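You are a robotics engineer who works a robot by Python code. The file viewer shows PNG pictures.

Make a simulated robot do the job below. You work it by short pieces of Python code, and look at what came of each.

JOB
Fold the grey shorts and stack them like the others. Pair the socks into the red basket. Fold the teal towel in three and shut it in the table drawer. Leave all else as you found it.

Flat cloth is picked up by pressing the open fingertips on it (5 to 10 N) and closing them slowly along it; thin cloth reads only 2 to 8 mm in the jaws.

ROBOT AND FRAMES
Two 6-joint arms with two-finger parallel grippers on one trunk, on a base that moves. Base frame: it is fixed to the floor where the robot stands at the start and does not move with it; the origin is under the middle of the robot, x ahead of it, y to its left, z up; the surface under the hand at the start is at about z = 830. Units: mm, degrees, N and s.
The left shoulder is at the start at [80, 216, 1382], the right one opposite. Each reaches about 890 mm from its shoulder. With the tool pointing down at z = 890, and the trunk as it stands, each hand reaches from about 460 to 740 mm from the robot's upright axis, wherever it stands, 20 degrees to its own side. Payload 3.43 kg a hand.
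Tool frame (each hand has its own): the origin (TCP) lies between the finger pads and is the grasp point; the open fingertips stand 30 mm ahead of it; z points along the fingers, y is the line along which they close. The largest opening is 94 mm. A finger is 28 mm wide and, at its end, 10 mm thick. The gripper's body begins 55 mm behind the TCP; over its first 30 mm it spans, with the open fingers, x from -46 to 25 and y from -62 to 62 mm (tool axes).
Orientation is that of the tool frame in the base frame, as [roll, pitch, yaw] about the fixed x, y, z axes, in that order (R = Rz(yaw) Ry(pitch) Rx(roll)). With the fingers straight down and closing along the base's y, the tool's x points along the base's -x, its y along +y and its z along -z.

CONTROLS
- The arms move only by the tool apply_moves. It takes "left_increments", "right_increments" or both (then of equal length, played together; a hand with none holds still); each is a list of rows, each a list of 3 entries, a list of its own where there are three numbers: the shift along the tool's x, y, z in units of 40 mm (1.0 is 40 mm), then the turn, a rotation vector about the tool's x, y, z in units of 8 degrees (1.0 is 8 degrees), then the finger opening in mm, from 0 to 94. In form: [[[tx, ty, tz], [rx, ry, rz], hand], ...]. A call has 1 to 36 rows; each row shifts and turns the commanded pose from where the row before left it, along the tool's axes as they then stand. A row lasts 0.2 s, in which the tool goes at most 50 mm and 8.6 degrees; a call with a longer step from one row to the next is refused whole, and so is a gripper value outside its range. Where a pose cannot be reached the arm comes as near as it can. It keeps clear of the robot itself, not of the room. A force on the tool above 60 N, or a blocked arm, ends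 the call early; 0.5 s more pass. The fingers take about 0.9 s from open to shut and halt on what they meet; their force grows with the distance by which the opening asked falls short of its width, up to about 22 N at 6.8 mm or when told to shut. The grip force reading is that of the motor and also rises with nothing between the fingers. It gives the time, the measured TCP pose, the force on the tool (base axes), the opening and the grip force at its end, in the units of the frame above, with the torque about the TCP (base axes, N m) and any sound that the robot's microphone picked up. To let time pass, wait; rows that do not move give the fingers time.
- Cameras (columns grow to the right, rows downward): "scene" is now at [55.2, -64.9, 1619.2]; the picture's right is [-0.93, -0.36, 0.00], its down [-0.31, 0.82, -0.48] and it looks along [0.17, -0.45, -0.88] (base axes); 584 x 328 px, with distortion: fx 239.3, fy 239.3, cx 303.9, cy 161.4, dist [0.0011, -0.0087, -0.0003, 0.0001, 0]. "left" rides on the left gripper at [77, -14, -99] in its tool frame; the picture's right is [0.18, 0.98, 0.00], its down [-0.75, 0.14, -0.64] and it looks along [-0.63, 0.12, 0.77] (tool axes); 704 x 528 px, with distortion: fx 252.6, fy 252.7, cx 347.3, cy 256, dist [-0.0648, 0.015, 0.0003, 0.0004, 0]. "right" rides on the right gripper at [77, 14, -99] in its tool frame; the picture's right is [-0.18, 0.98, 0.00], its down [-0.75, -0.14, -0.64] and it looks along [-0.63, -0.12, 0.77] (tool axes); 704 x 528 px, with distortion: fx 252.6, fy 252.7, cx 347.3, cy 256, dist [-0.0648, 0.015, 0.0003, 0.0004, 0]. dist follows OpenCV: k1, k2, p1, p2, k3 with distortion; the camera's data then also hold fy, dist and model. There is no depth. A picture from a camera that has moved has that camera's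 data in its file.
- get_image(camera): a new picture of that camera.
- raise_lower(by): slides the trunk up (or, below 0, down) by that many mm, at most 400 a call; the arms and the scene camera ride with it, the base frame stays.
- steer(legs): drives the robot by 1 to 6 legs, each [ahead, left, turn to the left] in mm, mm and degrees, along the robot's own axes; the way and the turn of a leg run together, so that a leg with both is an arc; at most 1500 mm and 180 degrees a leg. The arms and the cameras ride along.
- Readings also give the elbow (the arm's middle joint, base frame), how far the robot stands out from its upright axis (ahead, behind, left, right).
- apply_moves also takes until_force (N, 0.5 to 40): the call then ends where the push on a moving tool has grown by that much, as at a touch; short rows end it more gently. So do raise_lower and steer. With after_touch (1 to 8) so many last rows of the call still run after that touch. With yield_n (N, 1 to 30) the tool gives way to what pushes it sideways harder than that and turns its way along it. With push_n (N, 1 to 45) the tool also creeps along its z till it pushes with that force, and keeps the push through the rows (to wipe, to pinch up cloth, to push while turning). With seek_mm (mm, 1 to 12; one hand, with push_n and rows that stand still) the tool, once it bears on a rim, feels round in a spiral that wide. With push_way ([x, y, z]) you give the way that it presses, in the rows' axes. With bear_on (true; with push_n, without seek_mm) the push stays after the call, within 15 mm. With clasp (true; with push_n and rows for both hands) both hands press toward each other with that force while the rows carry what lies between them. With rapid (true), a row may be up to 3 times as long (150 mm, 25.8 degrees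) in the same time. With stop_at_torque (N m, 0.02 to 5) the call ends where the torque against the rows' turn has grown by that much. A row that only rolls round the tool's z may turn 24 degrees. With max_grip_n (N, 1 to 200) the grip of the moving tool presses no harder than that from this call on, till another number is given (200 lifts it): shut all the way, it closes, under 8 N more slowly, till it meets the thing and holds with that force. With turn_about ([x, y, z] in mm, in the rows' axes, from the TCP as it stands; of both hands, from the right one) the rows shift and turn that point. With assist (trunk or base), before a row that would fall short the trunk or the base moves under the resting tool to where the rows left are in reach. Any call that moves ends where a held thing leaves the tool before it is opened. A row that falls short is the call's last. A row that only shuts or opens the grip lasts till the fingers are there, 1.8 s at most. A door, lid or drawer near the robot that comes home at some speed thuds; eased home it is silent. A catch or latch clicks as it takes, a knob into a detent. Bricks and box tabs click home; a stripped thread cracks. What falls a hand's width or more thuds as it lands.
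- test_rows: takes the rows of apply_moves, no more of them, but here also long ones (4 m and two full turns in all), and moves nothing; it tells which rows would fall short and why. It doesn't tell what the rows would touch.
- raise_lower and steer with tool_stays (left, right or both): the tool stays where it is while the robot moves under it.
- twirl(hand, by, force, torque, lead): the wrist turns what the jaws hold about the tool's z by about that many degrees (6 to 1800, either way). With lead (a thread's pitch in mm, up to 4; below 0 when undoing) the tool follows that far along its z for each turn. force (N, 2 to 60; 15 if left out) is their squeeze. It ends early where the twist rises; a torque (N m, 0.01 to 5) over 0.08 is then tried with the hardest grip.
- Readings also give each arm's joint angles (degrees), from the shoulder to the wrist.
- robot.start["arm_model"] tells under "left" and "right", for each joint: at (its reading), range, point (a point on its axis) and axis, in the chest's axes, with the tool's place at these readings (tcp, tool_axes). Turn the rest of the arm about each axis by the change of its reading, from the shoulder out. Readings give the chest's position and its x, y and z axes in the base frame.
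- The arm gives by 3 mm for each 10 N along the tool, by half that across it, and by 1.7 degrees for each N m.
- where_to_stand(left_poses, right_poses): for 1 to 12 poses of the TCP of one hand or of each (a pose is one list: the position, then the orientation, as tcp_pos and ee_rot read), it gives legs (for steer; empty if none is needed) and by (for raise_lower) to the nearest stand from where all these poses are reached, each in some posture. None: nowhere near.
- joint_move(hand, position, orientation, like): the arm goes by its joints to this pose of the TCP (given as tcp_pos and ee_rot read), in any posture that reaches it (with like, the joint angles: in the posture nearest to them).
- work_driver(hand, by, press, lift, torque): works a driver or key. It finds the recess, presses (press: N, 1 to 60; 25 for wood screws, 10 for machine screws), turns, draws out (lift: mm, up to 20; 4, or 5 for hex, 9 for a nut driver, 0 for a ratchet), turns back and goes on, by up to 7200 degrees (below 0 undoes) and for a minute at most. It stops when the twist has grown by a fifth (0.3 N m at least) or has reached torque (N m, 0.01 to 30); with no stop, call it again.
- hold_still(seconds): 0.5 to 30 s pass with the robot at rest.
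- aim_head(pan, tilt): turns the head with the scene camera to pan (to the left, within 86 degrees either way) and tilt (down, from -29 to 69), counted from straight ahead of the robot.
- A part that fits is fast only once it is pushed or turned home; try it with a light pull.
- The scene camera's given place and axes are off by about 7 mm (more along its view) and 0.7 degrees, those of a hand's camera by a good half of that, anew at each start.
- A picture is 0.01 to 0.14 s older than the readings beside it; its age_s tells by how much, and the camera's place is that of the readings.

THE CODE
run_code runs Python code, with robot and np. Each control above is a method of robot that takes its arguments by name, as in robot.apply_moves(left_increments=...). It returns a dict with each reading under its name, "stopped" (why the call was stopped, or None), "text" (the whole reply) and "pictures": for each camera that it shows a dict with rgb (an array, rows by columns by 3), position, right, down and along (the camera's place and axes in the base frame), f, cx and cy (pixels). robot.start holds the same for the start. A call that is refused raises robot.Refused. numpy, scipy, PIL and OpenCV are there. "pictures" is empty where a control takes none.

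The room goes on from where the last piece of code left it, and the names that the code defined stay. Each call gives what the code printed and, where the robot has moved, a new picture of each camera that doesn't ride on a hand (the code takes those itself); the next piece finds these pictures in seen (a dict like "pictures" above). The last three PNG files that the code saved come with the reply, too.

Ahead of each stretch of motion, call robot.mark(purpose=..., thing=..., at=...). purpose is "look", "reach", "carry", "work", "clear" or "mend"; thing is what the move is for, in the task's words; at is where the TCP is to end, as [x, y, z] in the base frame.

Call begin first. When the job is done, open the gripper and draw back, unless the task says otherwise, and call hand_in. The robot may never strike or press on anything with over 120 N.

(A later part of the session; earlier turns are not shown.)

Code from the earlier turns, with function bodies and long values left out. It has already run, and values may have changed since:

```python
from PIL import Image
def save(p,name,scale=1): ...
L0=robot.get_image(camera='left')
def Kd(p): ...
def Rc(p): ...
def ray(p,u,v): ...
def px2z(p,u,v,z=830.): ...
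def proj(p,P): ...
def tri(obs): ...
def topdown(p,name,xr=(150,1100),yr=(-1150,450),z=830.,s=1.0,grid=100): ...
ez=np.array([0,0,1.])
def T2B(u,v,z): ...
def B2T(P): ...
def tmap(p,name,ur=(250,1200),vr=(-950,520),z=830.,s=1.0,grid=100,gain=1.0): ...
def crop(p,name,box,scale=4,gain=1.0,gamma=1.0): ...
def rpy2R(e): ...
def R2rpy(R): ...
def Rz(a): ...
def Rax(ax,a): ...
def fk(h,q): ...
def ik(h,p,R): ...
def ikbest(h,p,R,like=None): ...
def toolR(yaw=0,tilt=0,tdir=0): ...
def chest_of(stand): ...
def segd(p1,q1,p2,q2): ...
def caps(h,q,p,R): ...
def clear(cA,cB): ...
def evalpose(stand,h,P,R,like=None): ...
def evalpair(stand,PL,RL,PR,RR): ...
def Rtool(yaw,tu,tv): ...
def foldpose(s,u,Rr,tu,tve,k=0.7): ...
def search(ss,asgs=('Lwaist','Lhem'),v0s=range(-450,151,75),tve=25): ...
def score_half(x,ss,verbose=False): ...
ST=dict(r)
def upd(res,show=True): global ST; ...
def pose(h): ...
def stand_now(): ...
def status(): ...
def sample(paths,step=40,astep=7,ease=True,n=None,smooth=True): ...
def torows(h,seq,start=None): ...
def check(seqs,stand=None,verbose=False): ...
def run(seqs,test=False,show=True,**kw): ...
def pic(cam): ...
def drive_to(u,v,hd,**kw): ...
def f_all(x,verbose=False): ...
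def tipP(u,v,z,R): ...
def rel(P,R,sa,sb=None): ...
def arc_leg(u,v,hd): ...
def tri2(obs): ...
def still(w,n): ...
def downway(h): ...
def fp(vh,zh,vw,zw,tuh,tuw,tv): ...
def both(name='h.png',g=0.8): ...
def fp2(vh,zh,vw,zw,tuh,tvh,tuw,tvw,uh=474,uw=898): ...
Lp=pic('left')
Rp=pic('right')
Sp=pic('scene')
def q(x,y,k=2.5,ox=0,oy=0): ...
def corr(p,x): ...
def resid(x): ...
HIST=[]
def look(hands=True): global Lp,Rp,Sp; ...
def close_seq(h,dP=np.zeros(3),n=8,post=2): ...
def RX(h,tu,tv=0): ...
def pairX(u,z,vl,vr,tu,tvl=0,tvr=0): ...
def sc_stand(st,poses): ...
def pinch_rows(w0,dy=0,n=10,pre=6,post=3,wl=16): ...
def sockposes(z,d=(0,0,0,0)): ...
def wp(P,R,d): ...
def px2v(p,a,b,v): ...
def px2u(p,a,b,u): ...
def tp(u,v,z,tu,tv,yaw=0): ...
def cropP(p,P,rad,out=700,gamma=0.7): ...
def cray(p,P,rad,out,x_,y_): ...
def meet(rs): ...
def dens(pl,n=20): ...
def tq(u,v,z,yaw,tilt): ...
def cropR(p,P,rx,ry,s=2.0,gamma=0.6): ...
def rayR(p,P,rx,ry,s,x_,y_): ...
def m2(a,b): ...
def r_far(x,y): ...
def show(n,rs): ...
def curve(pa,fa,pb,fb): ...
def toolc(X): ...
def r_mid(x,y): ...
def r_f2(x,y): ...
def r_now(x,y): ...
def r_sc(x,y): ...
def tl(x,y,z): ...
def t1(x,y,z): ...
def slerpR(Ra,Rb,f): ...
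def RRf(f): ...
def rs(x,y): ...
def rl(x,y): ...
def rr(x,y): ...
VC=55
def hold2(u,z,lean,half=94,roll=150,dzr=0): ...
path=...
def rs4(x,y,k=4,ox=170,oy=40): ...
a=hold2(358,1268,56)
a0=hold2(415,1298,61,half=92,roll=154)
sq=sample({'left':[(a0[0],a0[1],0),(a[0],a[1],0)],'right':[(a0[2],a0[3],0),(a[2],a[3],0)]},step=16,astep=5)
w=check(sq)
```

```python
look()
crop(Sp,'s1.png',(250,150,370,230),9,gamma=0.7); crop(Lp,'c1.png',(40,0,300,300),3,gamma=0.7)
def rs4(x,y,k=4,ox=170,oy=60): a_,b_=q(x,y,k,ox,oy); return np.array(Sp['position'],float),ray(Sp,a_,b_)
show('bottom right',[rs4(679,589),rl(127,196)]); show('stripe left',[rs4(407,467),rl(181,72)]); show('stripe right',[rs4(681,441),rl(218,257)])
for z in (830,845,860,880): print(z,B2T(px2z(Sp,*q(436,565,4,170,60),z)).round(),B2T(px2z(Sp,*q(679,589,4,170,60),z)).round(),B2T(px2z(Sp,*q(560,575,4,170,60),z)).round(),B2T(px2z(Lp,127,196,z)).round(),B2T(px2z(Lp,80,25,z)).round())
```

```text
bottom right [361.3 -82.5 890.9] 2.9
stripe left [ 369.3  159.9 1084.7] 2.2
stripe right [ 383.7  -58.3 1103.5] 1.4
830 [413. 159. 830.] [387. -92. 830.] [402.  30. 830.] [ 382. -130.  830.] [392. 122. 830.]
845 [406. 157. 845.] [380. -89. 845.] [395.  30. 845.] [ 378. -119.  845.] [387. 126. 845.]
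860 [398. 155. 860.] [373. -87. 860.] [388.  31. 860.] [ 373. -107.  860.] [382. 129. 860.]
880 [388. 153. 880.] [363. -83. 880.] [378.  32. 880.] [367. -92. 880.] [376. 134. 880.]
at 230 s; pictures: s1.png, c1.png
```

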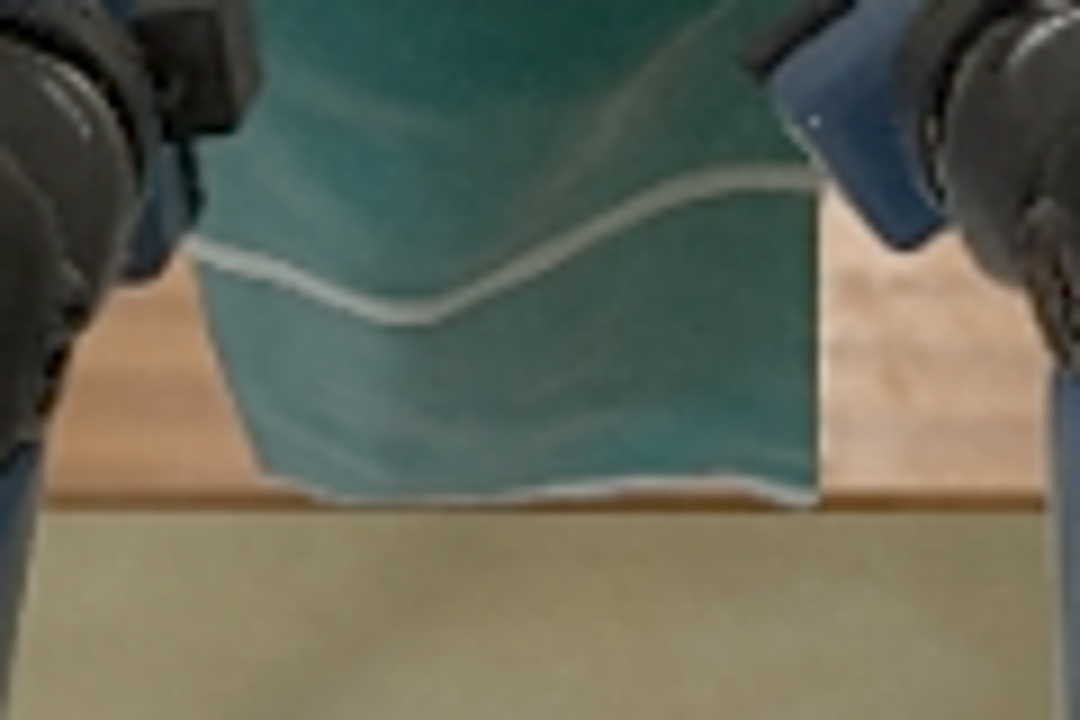

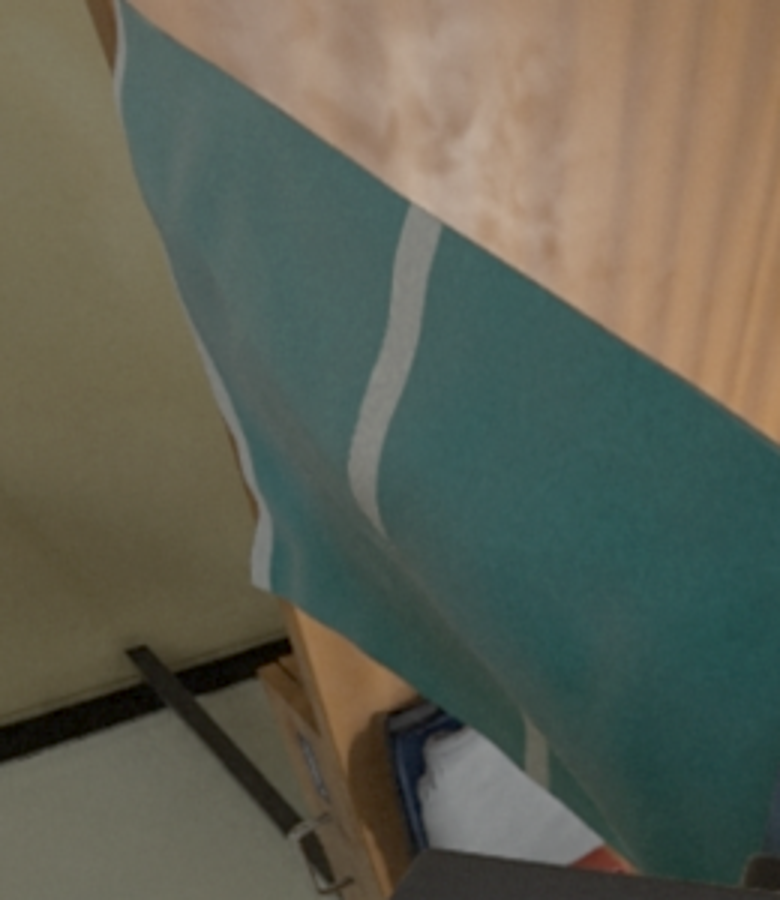

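```python
a=hold2(343,1238,52,half=92,dzr=-17)
sq=sample({'left':[(a[0],a[1],0)],'right':[(a[2],a[3],0)]},step=10,astep=3)
w=check(sq)
if w[0]>0 and w[1]>5:
    run(sq,show=False)
    upd(robot.raise_lower(by=-74),False)
status()
look(); both(g=0.6); crop(Sp,'s1.png',(170,60,450,320),4,gamma=0.7)
for p_ in [(440,1150,52),(540,1075,52),(630,995,53),(675,955,55),(620,940,55),(575,900,55),(540,862,52)]: print(p_,[round(x) for x in evalpair(stand_now(),*hold2(*p_))[:2]])
```

```text
rows 7 joint margin 1 clearance 38 max joint step 1
t 233.8 stopped None stand [-1.5370e+02  5.7100e+01 -1.0000e-01  1.4303e+03]
  left T [ 319.4  149.9 1182.7] tip [ 343.1  146.5 1164.6] zdir [ 0.79 -0.11 -0.6 ] F [2.7, 0.0, 0.1] w 6.7 g 21.6 q [-23, 0, 0, 145, -12, -93, -68]
  right T [ 328.2  -42.1 1165.9] tip [ 351.3  -37.2 1147.4] zdir [ 0.77  0.17 -0.62] F [0.6, 1.9, 0.8] w 3.6 g 14.9 q [-19, -1, 0, 142, -5, -90, 154]
(440, 1150, 52) [20, 68]
(540, 1075, 52) [24, 94]
(630, 995, 53) [27, 103]
(675, 955, 55) [25, 103]
(620, 940, 55) [28, 103]
(575, 900, 55) [27, 101]
(540, 862, 52) [25, 87]
at 235 s; pictures: scene, h.png, s1.png
```

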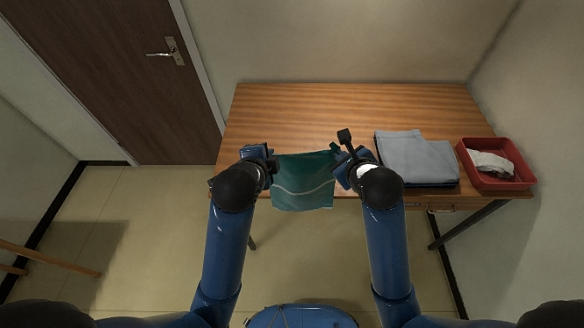

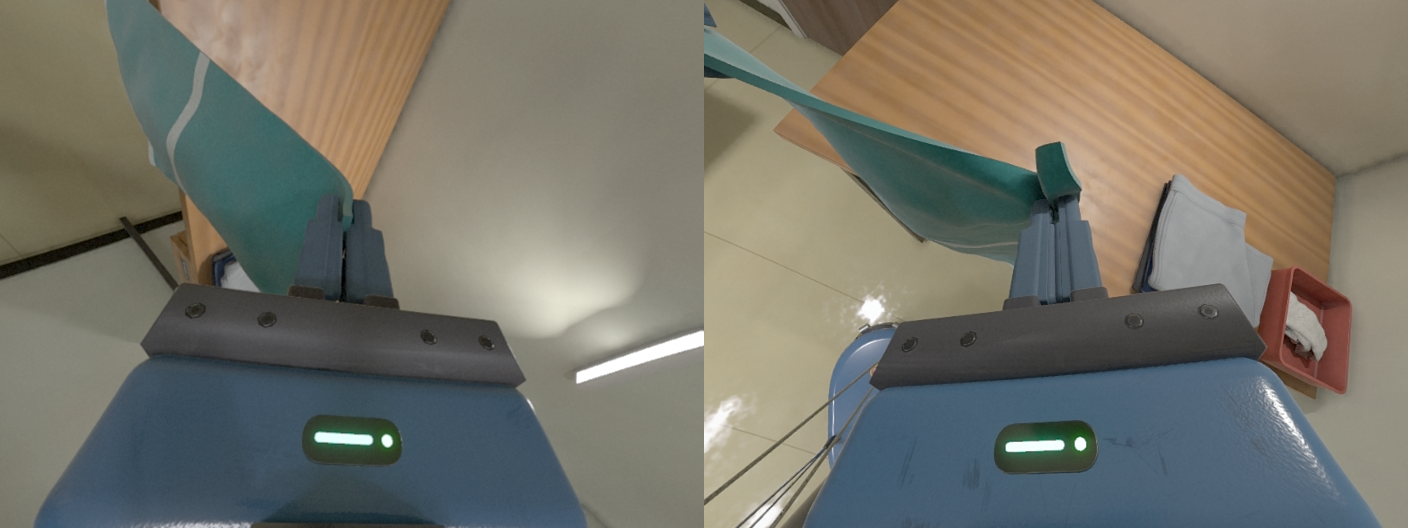

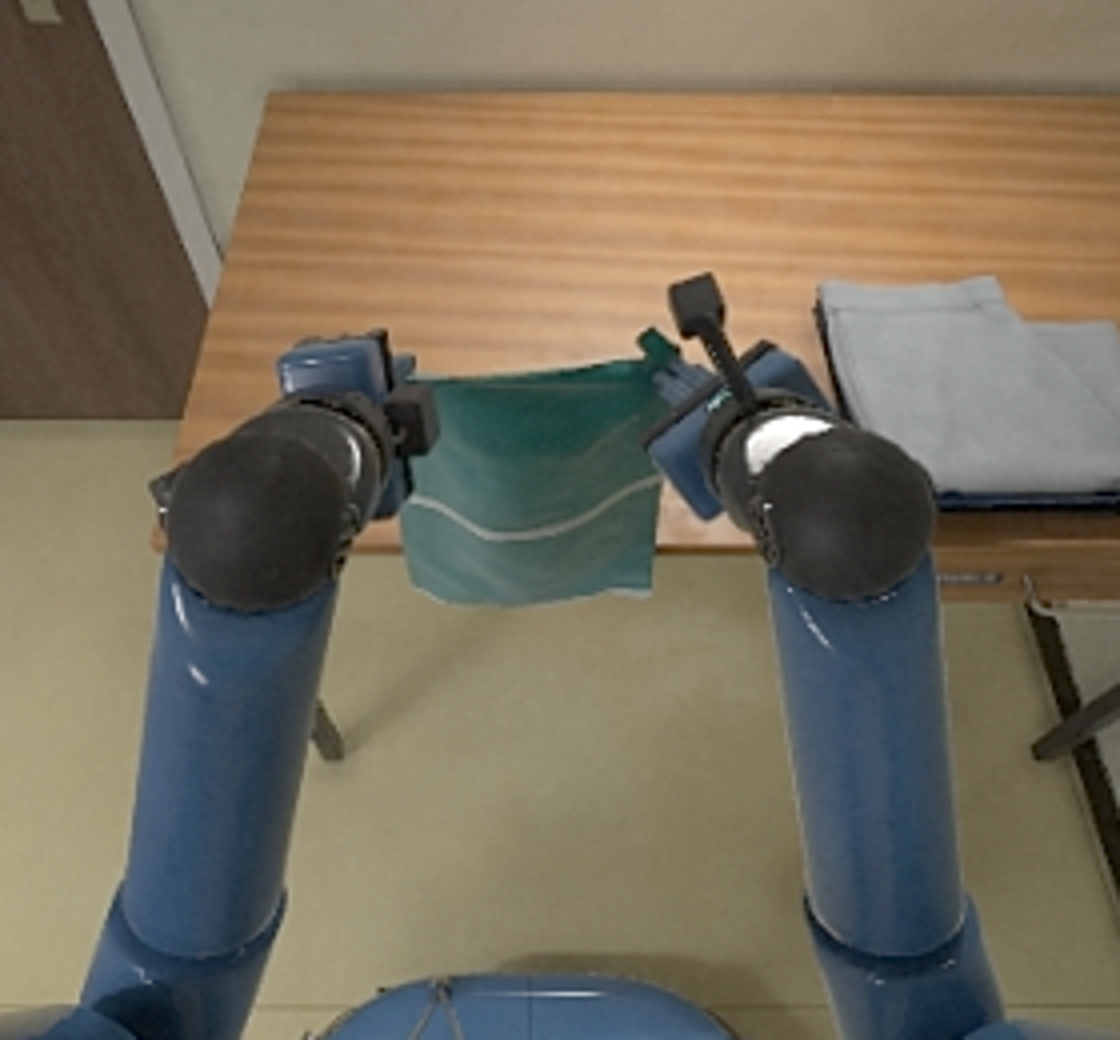

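```python
def h3(u,z,lean,dur=0,dzr=0,half=91):
    RLh=Rtool(-90,lean,-10); RRh=toolR(12,lean,12)@Rz(150)
    return tipP(u,VC+half,z,RLh),RLh,tipP(u+dur,VC-half,z+dzr,RRh),RRh
pts=[h3(430,1165,50,6,-16),h3(515,1140,48,2,-15),h3(595,1078,48,-2,-13),h3(655,1005,50,-4,-11)]
robot.mark(purpose="work", thing="teal towel, lay it out on the table", at=list(map(float,pts[-1][0])))
sq=sample({'left':[(a[0],a[1],0) for a in pts],'right':[(a[2],a[3],0) for a in pts]},step=20,astep=5)
w=check(sq)
if w[0]>0 and w[1]>5: run(sq)
look(); both(g=0.6); crop(Sp,'s1.png',(220,90,400,240),6,gamma=0.7)
```

```text
rows 21 joint margin 4 clearance 41 max joint step 6
t 239.9 stopped None stand [-1.5400e+02  5.7100e+01 -1.0000e-01  1.4303e+03]
  left T [ 630.7  150.  1021.6] tip [ 653.6  146.6 1002.5] zdir [ 0.76 -0.11 -0.64] F [2.7, -0.4, 0.6] w 6.7 g 21.9 q [-10, 35, 0, 62, -2, -46, -75]
  right T [ 628.6  -42.3 1013.5] tip [651.1 -37.6 994.2] zdir [ 0.75  0.15 -0.64] F [0.2, 1.9, -0.2] w 3.6 g 14.9 q [-9, 35, 0, 61, 3, -46, 146]
   ["left joints allow a turn about the tool's z of: [90.0, -240.0]", "right joints allow a turn about the tool's z of: [20.0, -310.0]"]
at 242 s; pictures: scene, h.png, s1.png
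```

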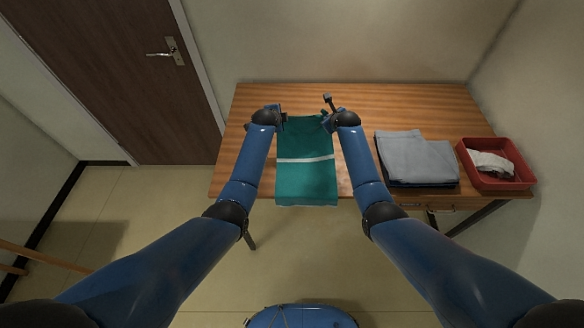

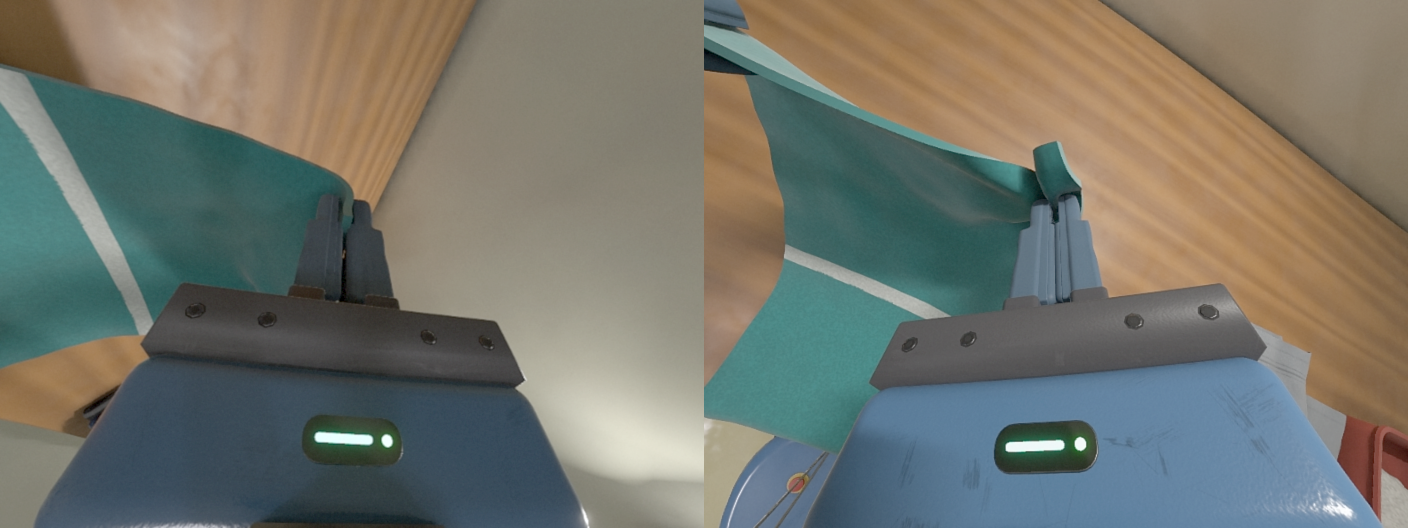

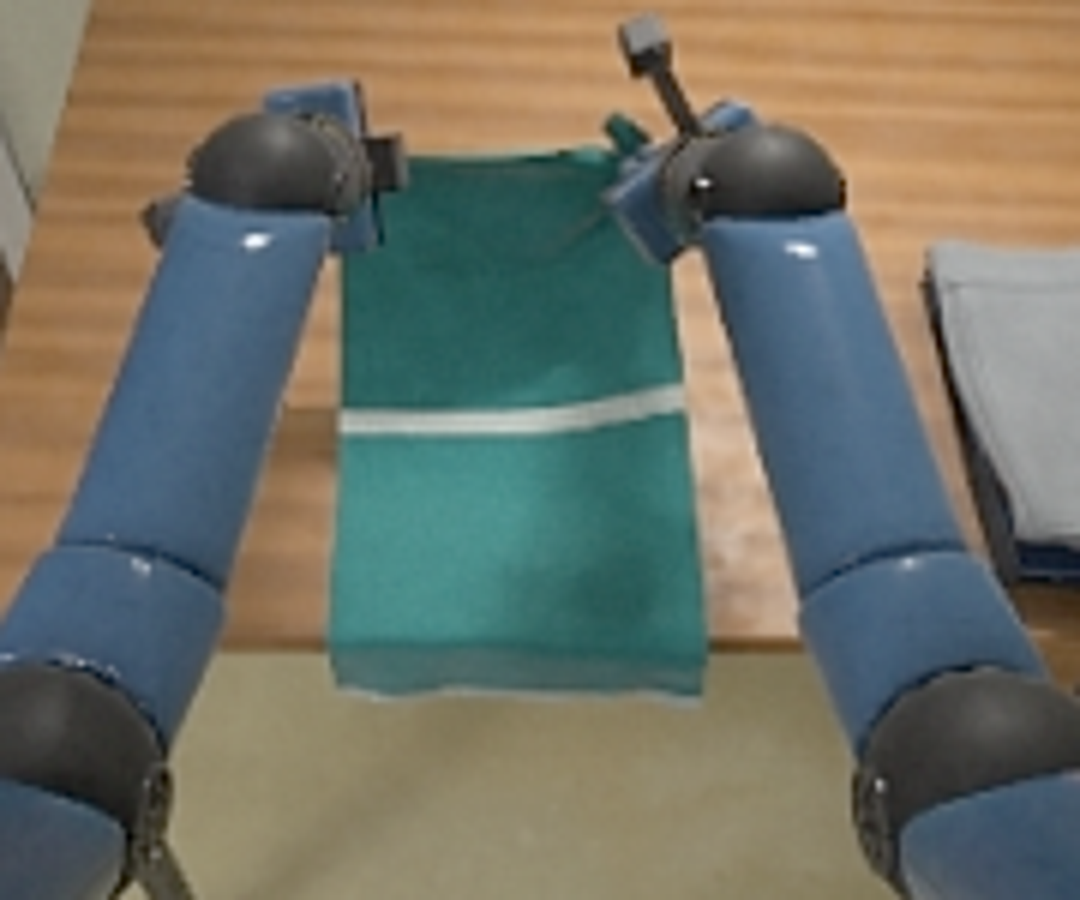

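```python
def rs6(x,y): return rs4(x,y,6,220,90)
show('stripe left',[rs6(343,421),rr(786-704,253)]); show('stripe left 2',[rs6(343,421),rl(8,68)]); show('stripe right',[rs6(684,398),rl(145,333)])
for n,p_ in (('table-edge L',(332,645)),('table-edge R',(706,645))): print(n,B2T(px2z(Sp,*q(*p_,6,220,90),832)).round())
for u_ in (375,385): print('end',px2u(Sp,*q(340,688,6,220,90),u_).round(),px2u(Sp,*q(700,697,6,220,90),u_).round())
Lq=L0['pictures']['left']
print('top thickness: edge top / bottom',px2u(Lq,*q(200,150,1.5),397).round(),px2u(Lq,*q(0,85,1.5),397).round(),px2u(Lq,*q(0,33,1.5),397).round())
Image.fromarray(np.hstack([cropR(HIST[10][1],T2B(400,-250,800),130,110,3),cropR(HIST[11][2],T2B(390,-510,770),130,110,3)])).save('c1.png')
```

```text
stripe left [551.6 164.7 853. ] 3.4
stripe left 2 [552.2 166.9 856.2] 0.4
stripe right [546.9 -64.6 887.2] 2.4
table-edge L [391. 166. 832.]
table-edge R [392. -74. 832.]
end [375. 162. 804.] [375. -74. 792.]
end [385. 164. 783.] [385. -77. 771.]
top thickness: edge top / bottom [397. -35. 809.] [397. -70. 836.] [397. -93. 808.]
at 242 s; pictures: c1.png
```

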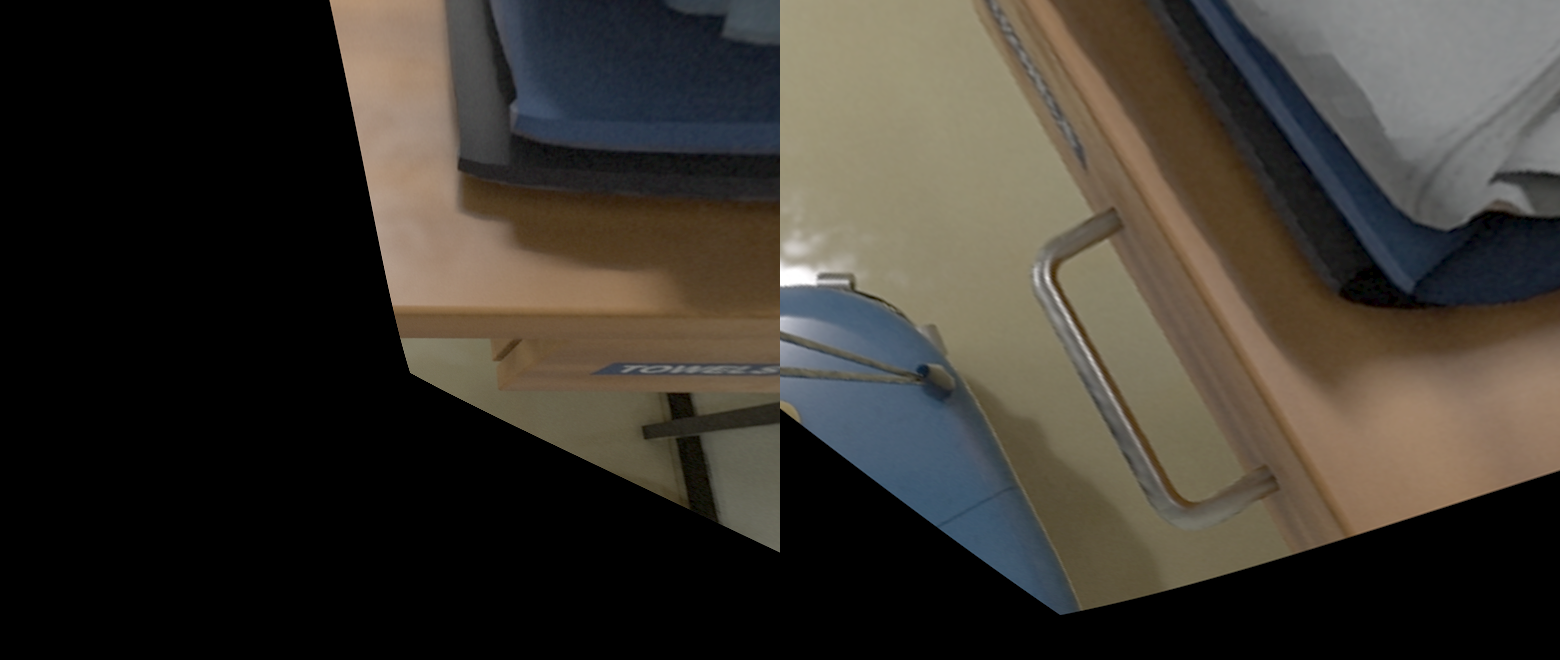

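```python
pts=[h3(658,965,50,-6,-12),h3(640,938,50,-4,-9),h3(595,912,50,2,-4),h3(552,882,49,6,0),h3(523,856,48,8,2)]
robot.mark(purpose="work", thing="teal towel, fold the far third over", at=list(map(float,pts[-1][0])))
sq=sample({'left':[(a[0],a[1],0) for a in pts],'right':[(a[2],a[3],0) for a in pts]},step=15,astep=5)
w=check(sq)
if w[0]>0 and w[1]>5: run(sq)
look(); both(g=0.6); tmap(Sp,'t1.png',ur=(330,720),vr=(-150,250),z=840,s=2.6,gain=1.2,grid=50)
```

```text
rows 16 joint margin 23 clearance 83 max joint step 3
t 245.4 stopped None stand [-1.5410e+02  5.7200e+01 -1.0000e-01  1.4303e+03]
  left T [500.9 149.2 875.9] tip [523.2 145.9 856.2] zdir [ 0.75 -0.11 -0.66] F [1.8, 1.9, 1.1] w 6.7 g 21.6 q [-13, 14, 0, 69, -7, -34, -68]
  right T [509.2 -40.1 877.4] tip [531.2 -35.5 857.5] zdir [ 0.73  0.15 -0.66] F [1.6, 1.4, 1.3] w 3.6 g 14.7 q [-12, 15, 0, 67, 0, -34, 149]
   ["left joints allow a turn about the tool's z of: [100.0, -240.0]", "right joints allow a turn about the tool's z of: [20.0, -320.0]"]
at 245 s; pictures: scene, h.png, t1.png
```

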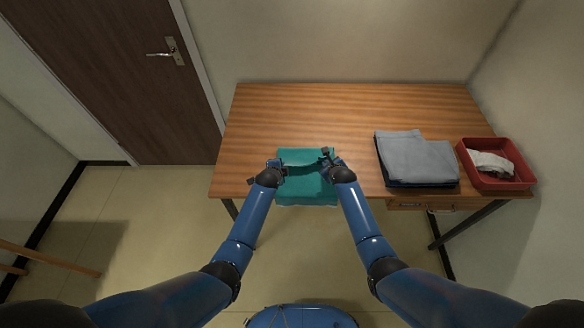

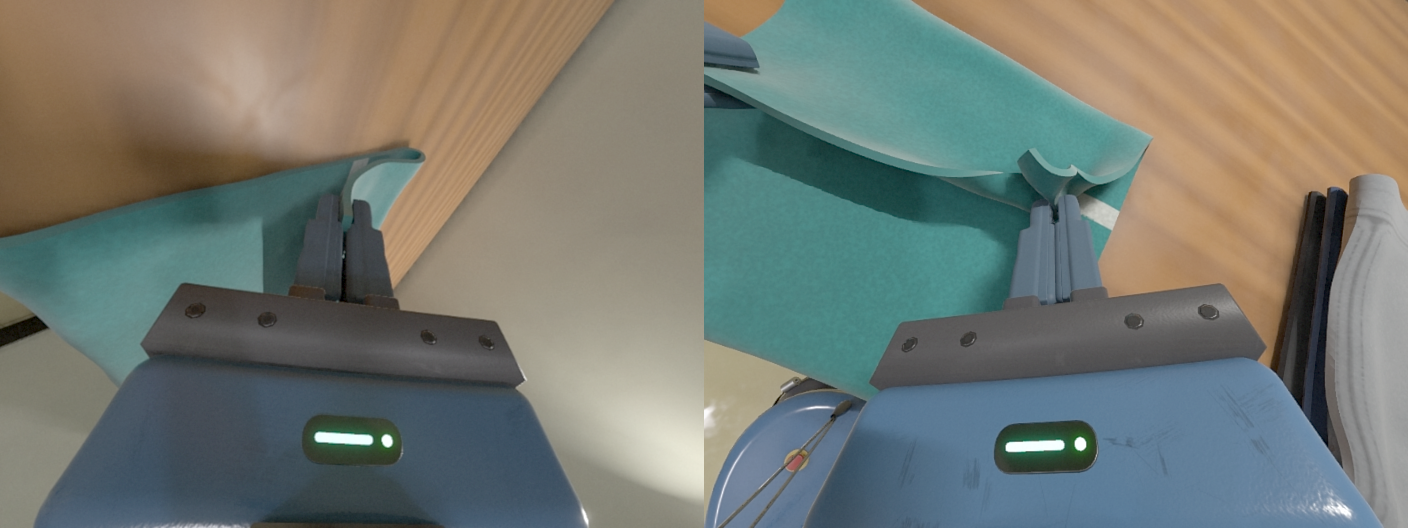

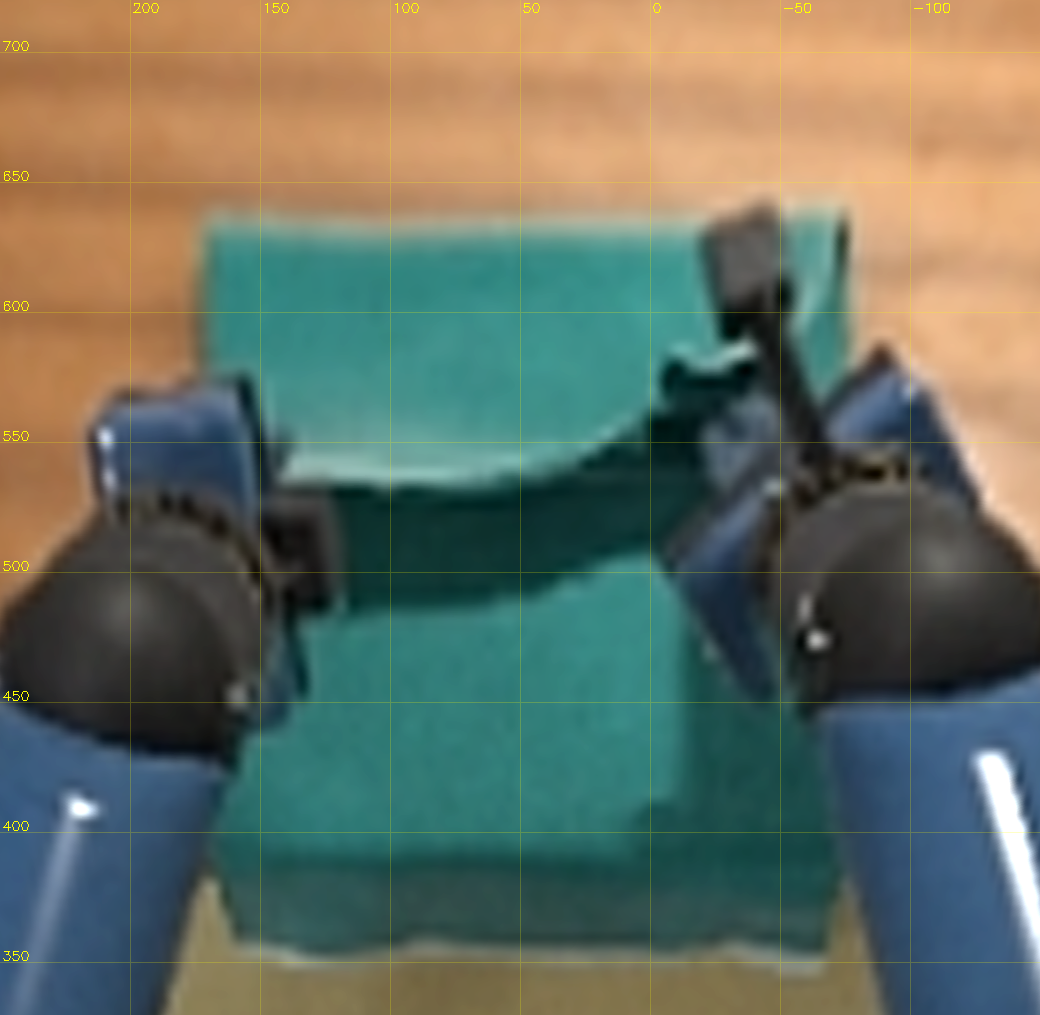

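```python
PL,RL=pose('left'); PR,RR=pose('right')
robot.mark(purpose="clear", thing="teal towel, let go of the first flap", at=list(map(float,PL+T2B(-60,0,40))))
def add(P,u,v,z): return P+T2B(u,v,z)
yl=RL[:,1]
seq={'left':[(add(PL,-3,1,-3),RL,0),(add(PL,-3,1,-3)+5*yl,RL,24),(add(PL,-3,1,-3)+8*yl,RL,24),(add(PL,-8,1,-2)+8*yl,RL,24),(add(PL,-20,1,2)+8*yl,RL,24),(add(PL,-38,2,8)+8*yl,RL,24),(add(PL,-55,3,22)+8*yl,RL,24)],
     'right':[(add(PR,-12,-4,-2),RR,0),(add(PR,-14,-5,0),RR,26),(add(PR,-15,-5,2),RR,26),(add(PR,-20,-7,4),RR,26),(add(PR,-32,-10,8),RR,26),(add(PR,-48,-14,16),RR,26),(add(PR,-62,-18,30),RR,26)]}
run(seq,show=False)
look(); both('h0.png',g=0.6)
VLs,VRs=151,-59
def sc2(u,z,lean,vl=VLs,vr=VRs):
    R=Rtool(-90,lean,0); return tipP(u,vl,z,R),R,tipP(u,vr,z,R),R
m=sc2(420,945,58); a=sc2(340,802+220,75)
sq=sample({'left':[(m[0],m[1],50),(a[0],a[1],94)],'right':[(m[2],m[3],50),(a[2],a[3],94)]},step=35,astep=7)
w=check(sq)
SG=(stand_now()[0],57,0,1210)
for p_ in [(340,802,75),(417,802,75),(395,830,75),(430,920,55),(500,965,35),(570,920,20),(600,852,8),(650,860,5)]:
    m_,cc,ql,qr=evalpair(SG,*sc2(*p_)); print(p_,round(m_),round(cc),None if ql is None else ql.round().astype(int).tolist(),None if qr is None else qr.round().astype(int).tolist())
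tmap(Sp,'t1.png',ur=(330,720),vr=(-150,250),z=840,s=2.6,gain=1.2,grid=50)
```

```text
rows 13 joint margin 25 clearance 33 max joint step 9
(340, 802, 75) 27 -46 [-33, -21, 0, 119, -56, -40, -32] [-28, -23, 0, 120, -52, -35, 144]
(417, 802, 75) 36 -58 [-25, -10, 0, 110, -45, -35, -43] [-21, -12, 0, 111, -40, -32, 131]
(395, 830, 75) 28 -56 [-27, -13, 0, 117, -43, -39, -47] [-22, -15, 0, 119, -38, -36, 129]
(430, 920, 55) 18 -51 [-21, 7, 0, 128, -18, -82, -75] [-18, 6, 0, 129, -15, -82, 102]
(500, 965, 35) 7 22 [-15, 34, 0, 109, -9, -108, -80] [-13, 33, 0, 110, -8, -108, 98]
(570, 920, 20) 10 58 [-12, 48, 0, 77, -4, -105, -80] [-10, 47, 0, 78, -4, -105, 99]
(600, 852, 8) 21 58 [-11, 60, 0, 40, -1, -93, -79] [-9, 59, 0, 43, -1, -94, 99]
(650, 860, 5) -99 -99 None None
at 247 s; pictures: scene, h0.png, t1.png
```

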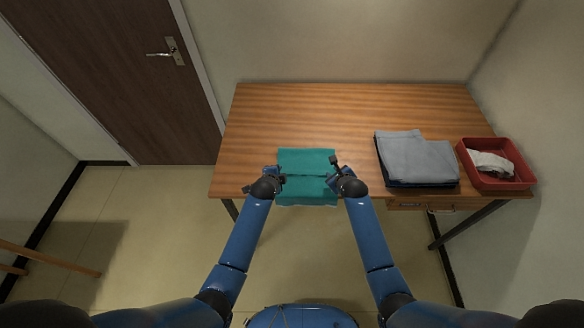

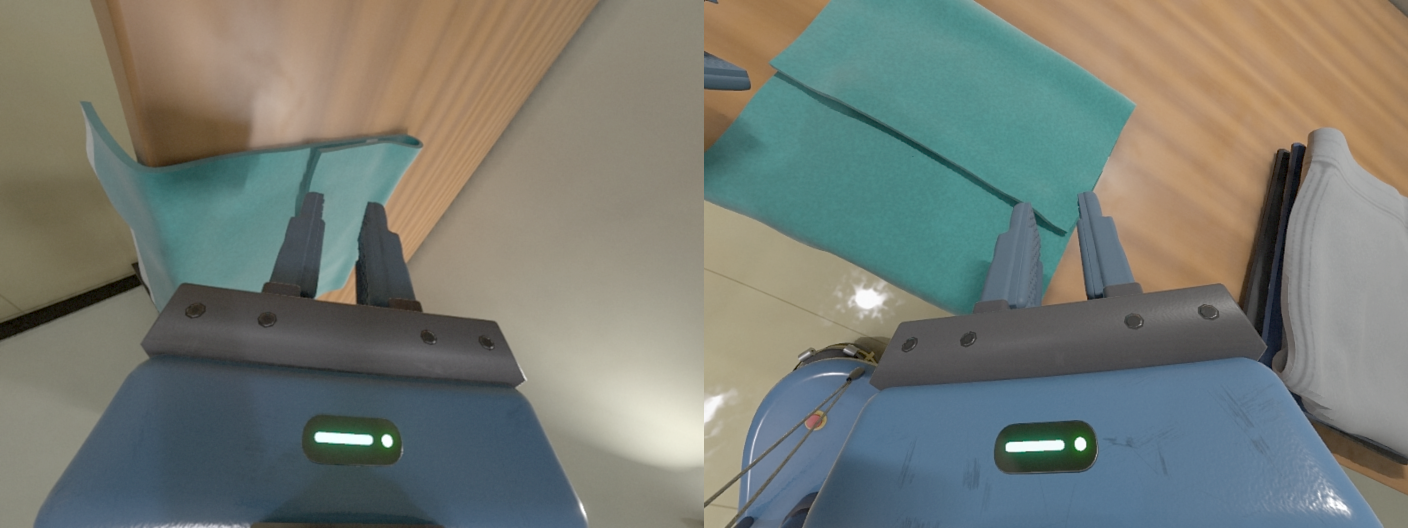

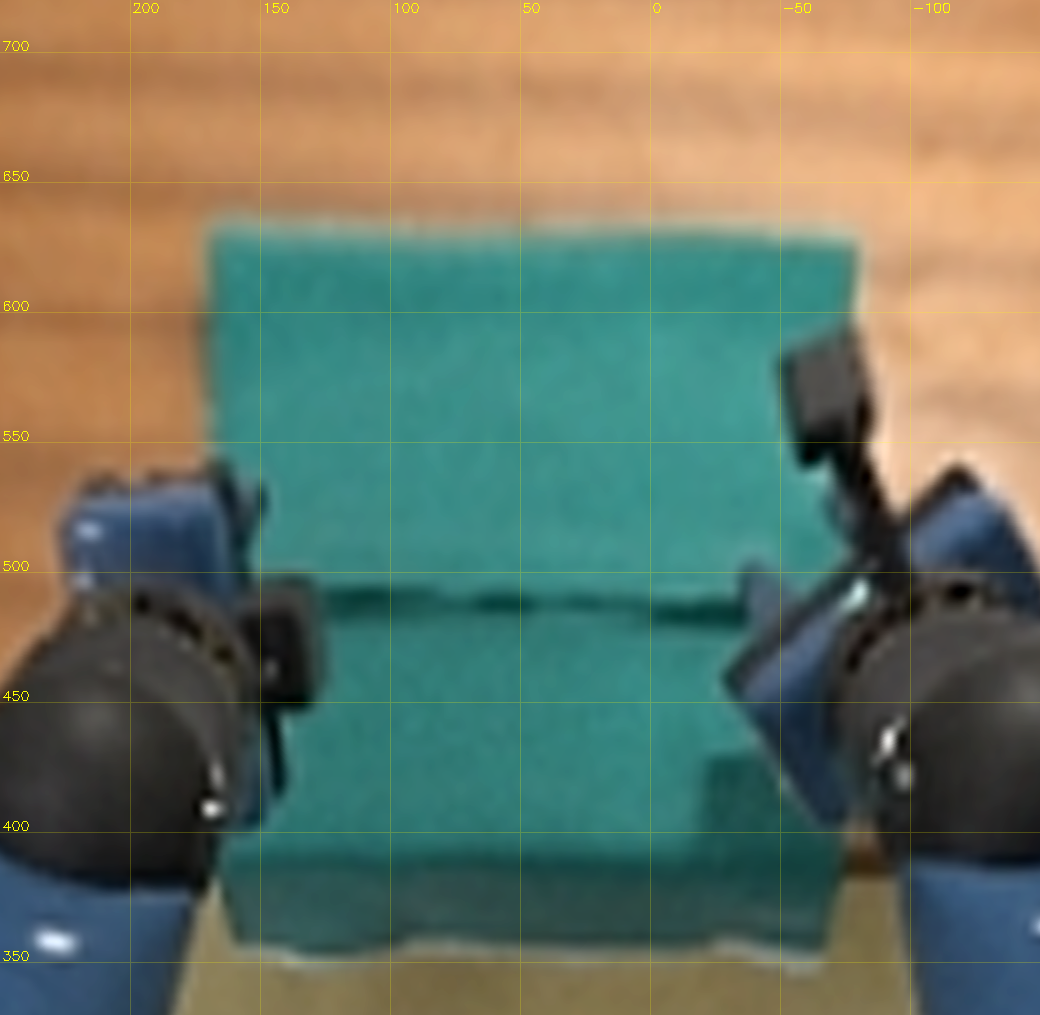

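```python
print('left profile',[px2v(Lp,*p_,166).round().tolist() for p_ in [(87,102),(100,128),(125,155),(150,167),(312,147),(420,143)]])
robot.mark(purpose="reach", thing="teal towel, overhanging end", at=list(map(float,sc2(340,802,75)[0])))
run(sq,show=False)
upd(robot.raise_lower(by=-220))
look(); both(g=0.6); crop(Sp,'s1.png',(200,110,420,290),5,gamma=0.7)
```

```text
left profile [[389.0, 166.0, 765.0], [387.0, 166.0, 792.0], [389.0, 166.0, 818.0], [394.0, 166.0, 830.0], [486.0, 166.0, 833.0], [614.0, 166.0, 848.0]]
t 253.5 stopped None stand [-1.5410e+02  5.7200e+01 -1.0000e-01  1.2091e+03]
  left T [311.  151.  810.9] tip [339.9 151.  803.1] zdir [ 0.97 -0.   -0.26] F [2.7, 1.8, 0.4] w 93.8 g 0.0 q [-33, -21, 0, 119, -55, -40, -33]
  right T [310.5 -59.2 809.9] tip [339.5 -59.1 802.4] zdir [ 0.97  0.   -0.25] F [-1.5, 2.0, 0.6] w 93.5 g 0.2 q [-28, -23, 0, 120, -52, -35, 144]
at 253 s; pictures: scene, h.png, s1.png
```

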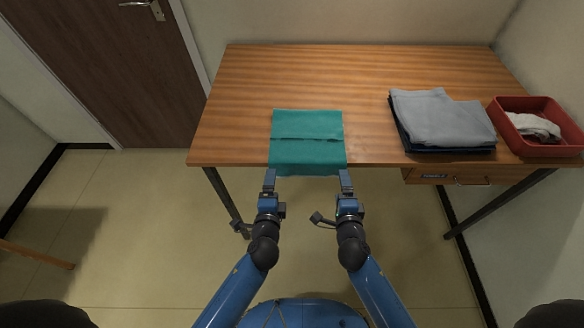

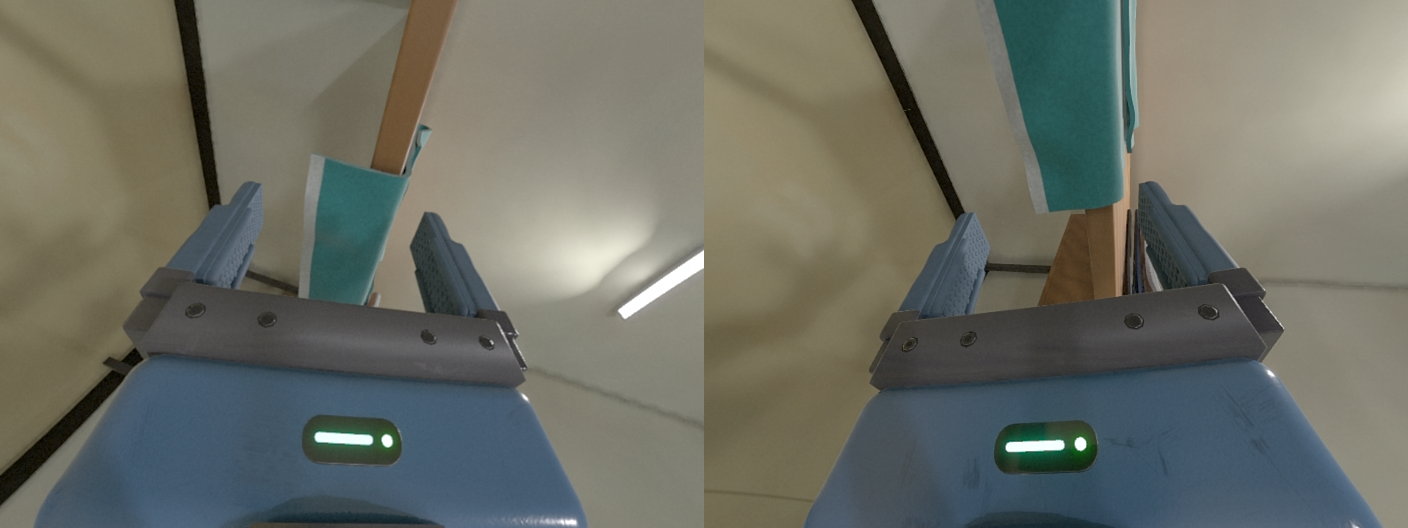

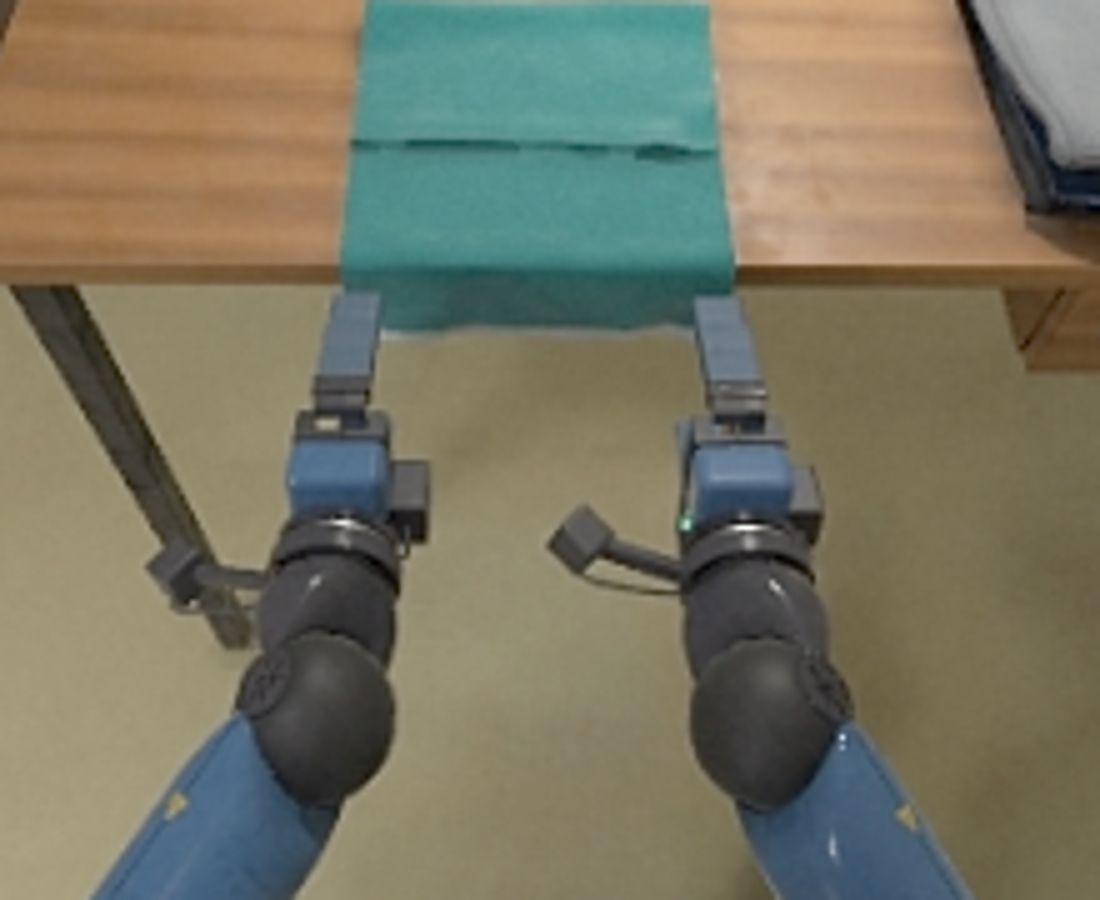

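```python
print('L corner',px2u(Lp,311,155,389).round(),'L end mid',px2u(Lp,302,250,389).round(),'R corner',px2u(Rp,1036-704,213,389).round(),'R end',px2u(Rp,1020-704,150,389).round())
print('underside',px2u(Lp,374,160,397).round(),px2u(Rp,1086-704,215,397).round(),'top',px2u(Lp,410,150,397).round(),px2u(Rp,1114-704,215,397).round())
Lprev=HIST[-2][1]
show('L corner 3D',[rl(311,155),(np.array(Lprev['position']),ray(Lprev,84,102))])
for cam,pts_ in ((Lp,[(260,183),(425,213)]),(Rp,[(973-704,213),(1139-704,183)])):
    h='left' if cam is Lp else 'right'; P_,R_=pose(h)
    for p_ in pts_:
        o_=R_.T@(np.array(cam['position'])-P_); w2=R_.T@ray(cam,*p_); print(h,(o_+w2*(30-o_[2])/w2[2]).round(1))
```

```text
L corner [389. 164. 760.] L end mid [389.  73. 760.] R corner [389. -86. 771.] R end [389. -34. 771.]
underside [397. 170. 805.] [397. -94. 811.] top [397. 183. 827.] [397. -94. 834.]
L corner 3D [388.5 164.2 759.9] 0.1
left [ 13.3 -50.6  30. ]
left [12.1 44.5 30. ]
right [ 11.3 -44.7  30. ]
right [12.4 50.7 30. ]
at 253 s; pictures: none, as the robot has not moved
```

```python
def low2(u,z,lean,W,vl=151,vr=-62,dzr=4):
    R=Rtool(-90,lean,0); off=R[:,1]*W/2
    return (tipP(u,vl,z,R)+off,R,W),(tipP(u,vr,z+dzr,R)+off,R,W)
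pts=[low2(365,750,84,94),low2(424,750,85,94),low2(424,766,85,94),low2(406,783,84,94),low2(388,797,82,94,dzr=2),low2(376,812,78,80,dzr=0)]
robot.mark(purpose="reach", thing="teal towel, scoop the overhanging end", at=list(map(float,pts[-1][0][0])))
sq=sample({'left':[a[0] for a in pts],'right':[a[1] for a in pts]},step=12,astep=5)
w=check(sq)
if w[0]>0 and w[1]>5: run(sq)
look(); both(g=0.6); crop(Sp,'s1.png',(230,110,390,230),6,gamma=0.7)
```

```text
rows 16 joint margin 8 clearance 34 max joint step 8
t 257.2 stopped None stand [-1.5420e+02  5.7300e+01 -1.0000e-01  1.2098e+03]
  left T [354.6 151.  856.7] tip [383.9 151.  850.5] zdir [ 0.98 -0.   -0.21] F [2.8, -0.4, -0.4] w 79.8 g 0.0 q [-28, -15, 0, 120, -47, -39, -44]
  right T [354.8 -61.9 856.9] tip [384.1 -61.7 850.6] zdir [ 0.98  0.01 -0.21] F [0.0, 1.6, 0.5] w 79.5 g 0.1 q [-23, -17, 0, 122, -40, -35, 130]
   ["left joints allow a turn about the tool's z of: [120.0, -210.0]", "right joints allow a turn about the tool's z of: [40.0, -300.0]"]
at 257 s; pictures: scene, h.png, s1.png
```

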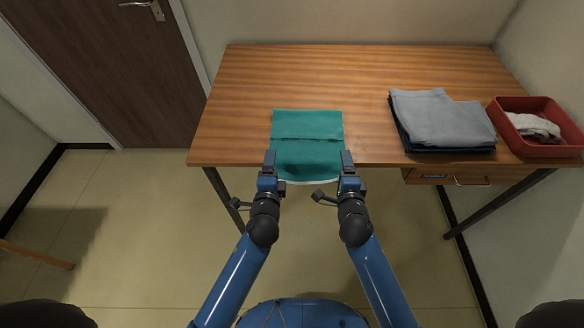

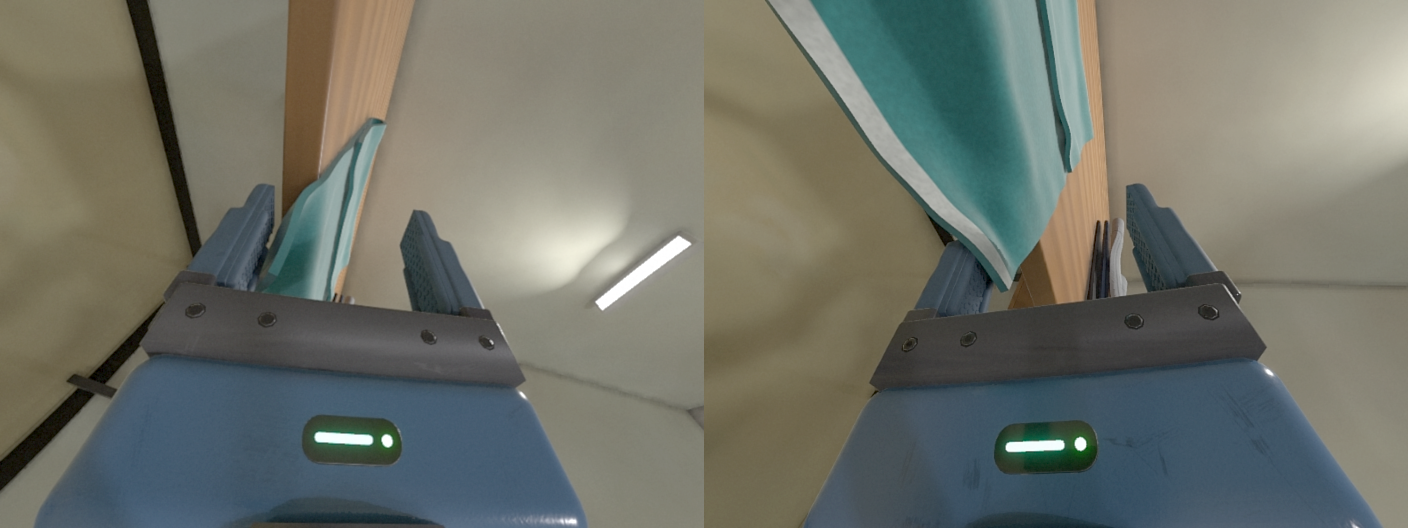

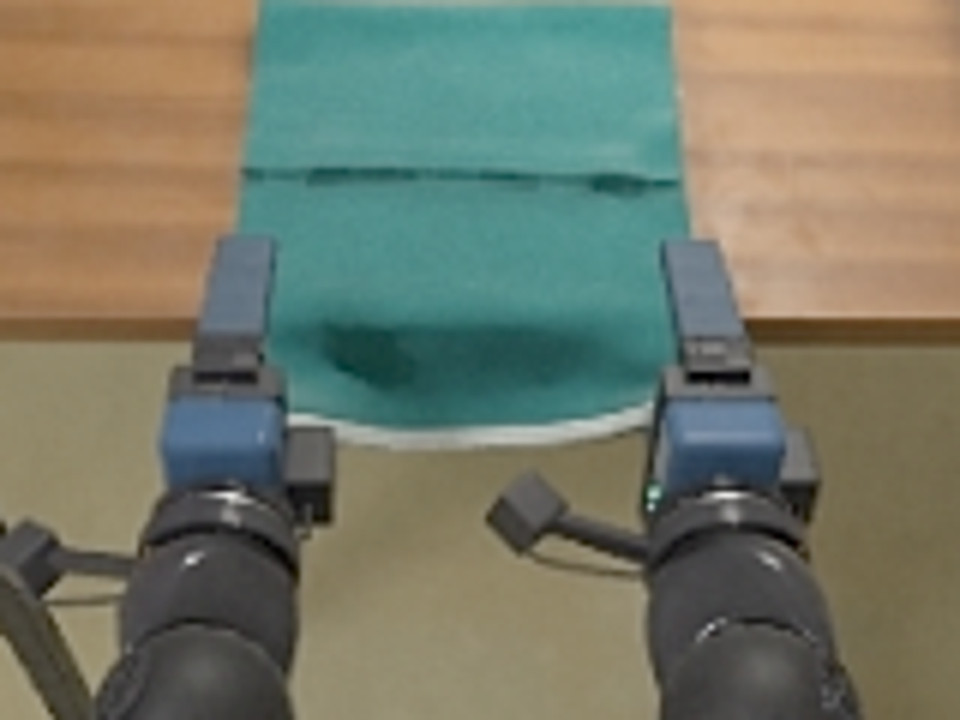

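```python
crop(Lp,'c1.png',(190,140,400,320),5,gamma=0.7); crop(Rp,'c2.png',(180,150,390,330),5,gamma=0.7)
for h,cam in (('left',Lp),('right',Rp)):
    P_,R_=pose(h); b=-3 if h=='left' else 3
    print(h,'pad corners',[proj(cam,P_+R_@np.array([x,-40+b,z]))[0].round().tolist() for x,z in ((13,30),(-13,30),(13,0),(-13,0),(13,-15),(-13,-15))])
```

```text
left pad corners [[274.0, 186.0], [274.0, 225.0], [259.0, 214.0], [261.0, 257.0], [249.0, 233.0], [253.0, 277.0]]
right pad corners [[280.0, 208.0], [294.0, 243.0], [267.0, 239.0], [285.0, 276.0], [259.0, 259.0], [280.0, 297.0]]
at 257 s; pictures: c1.png, c2.png
```

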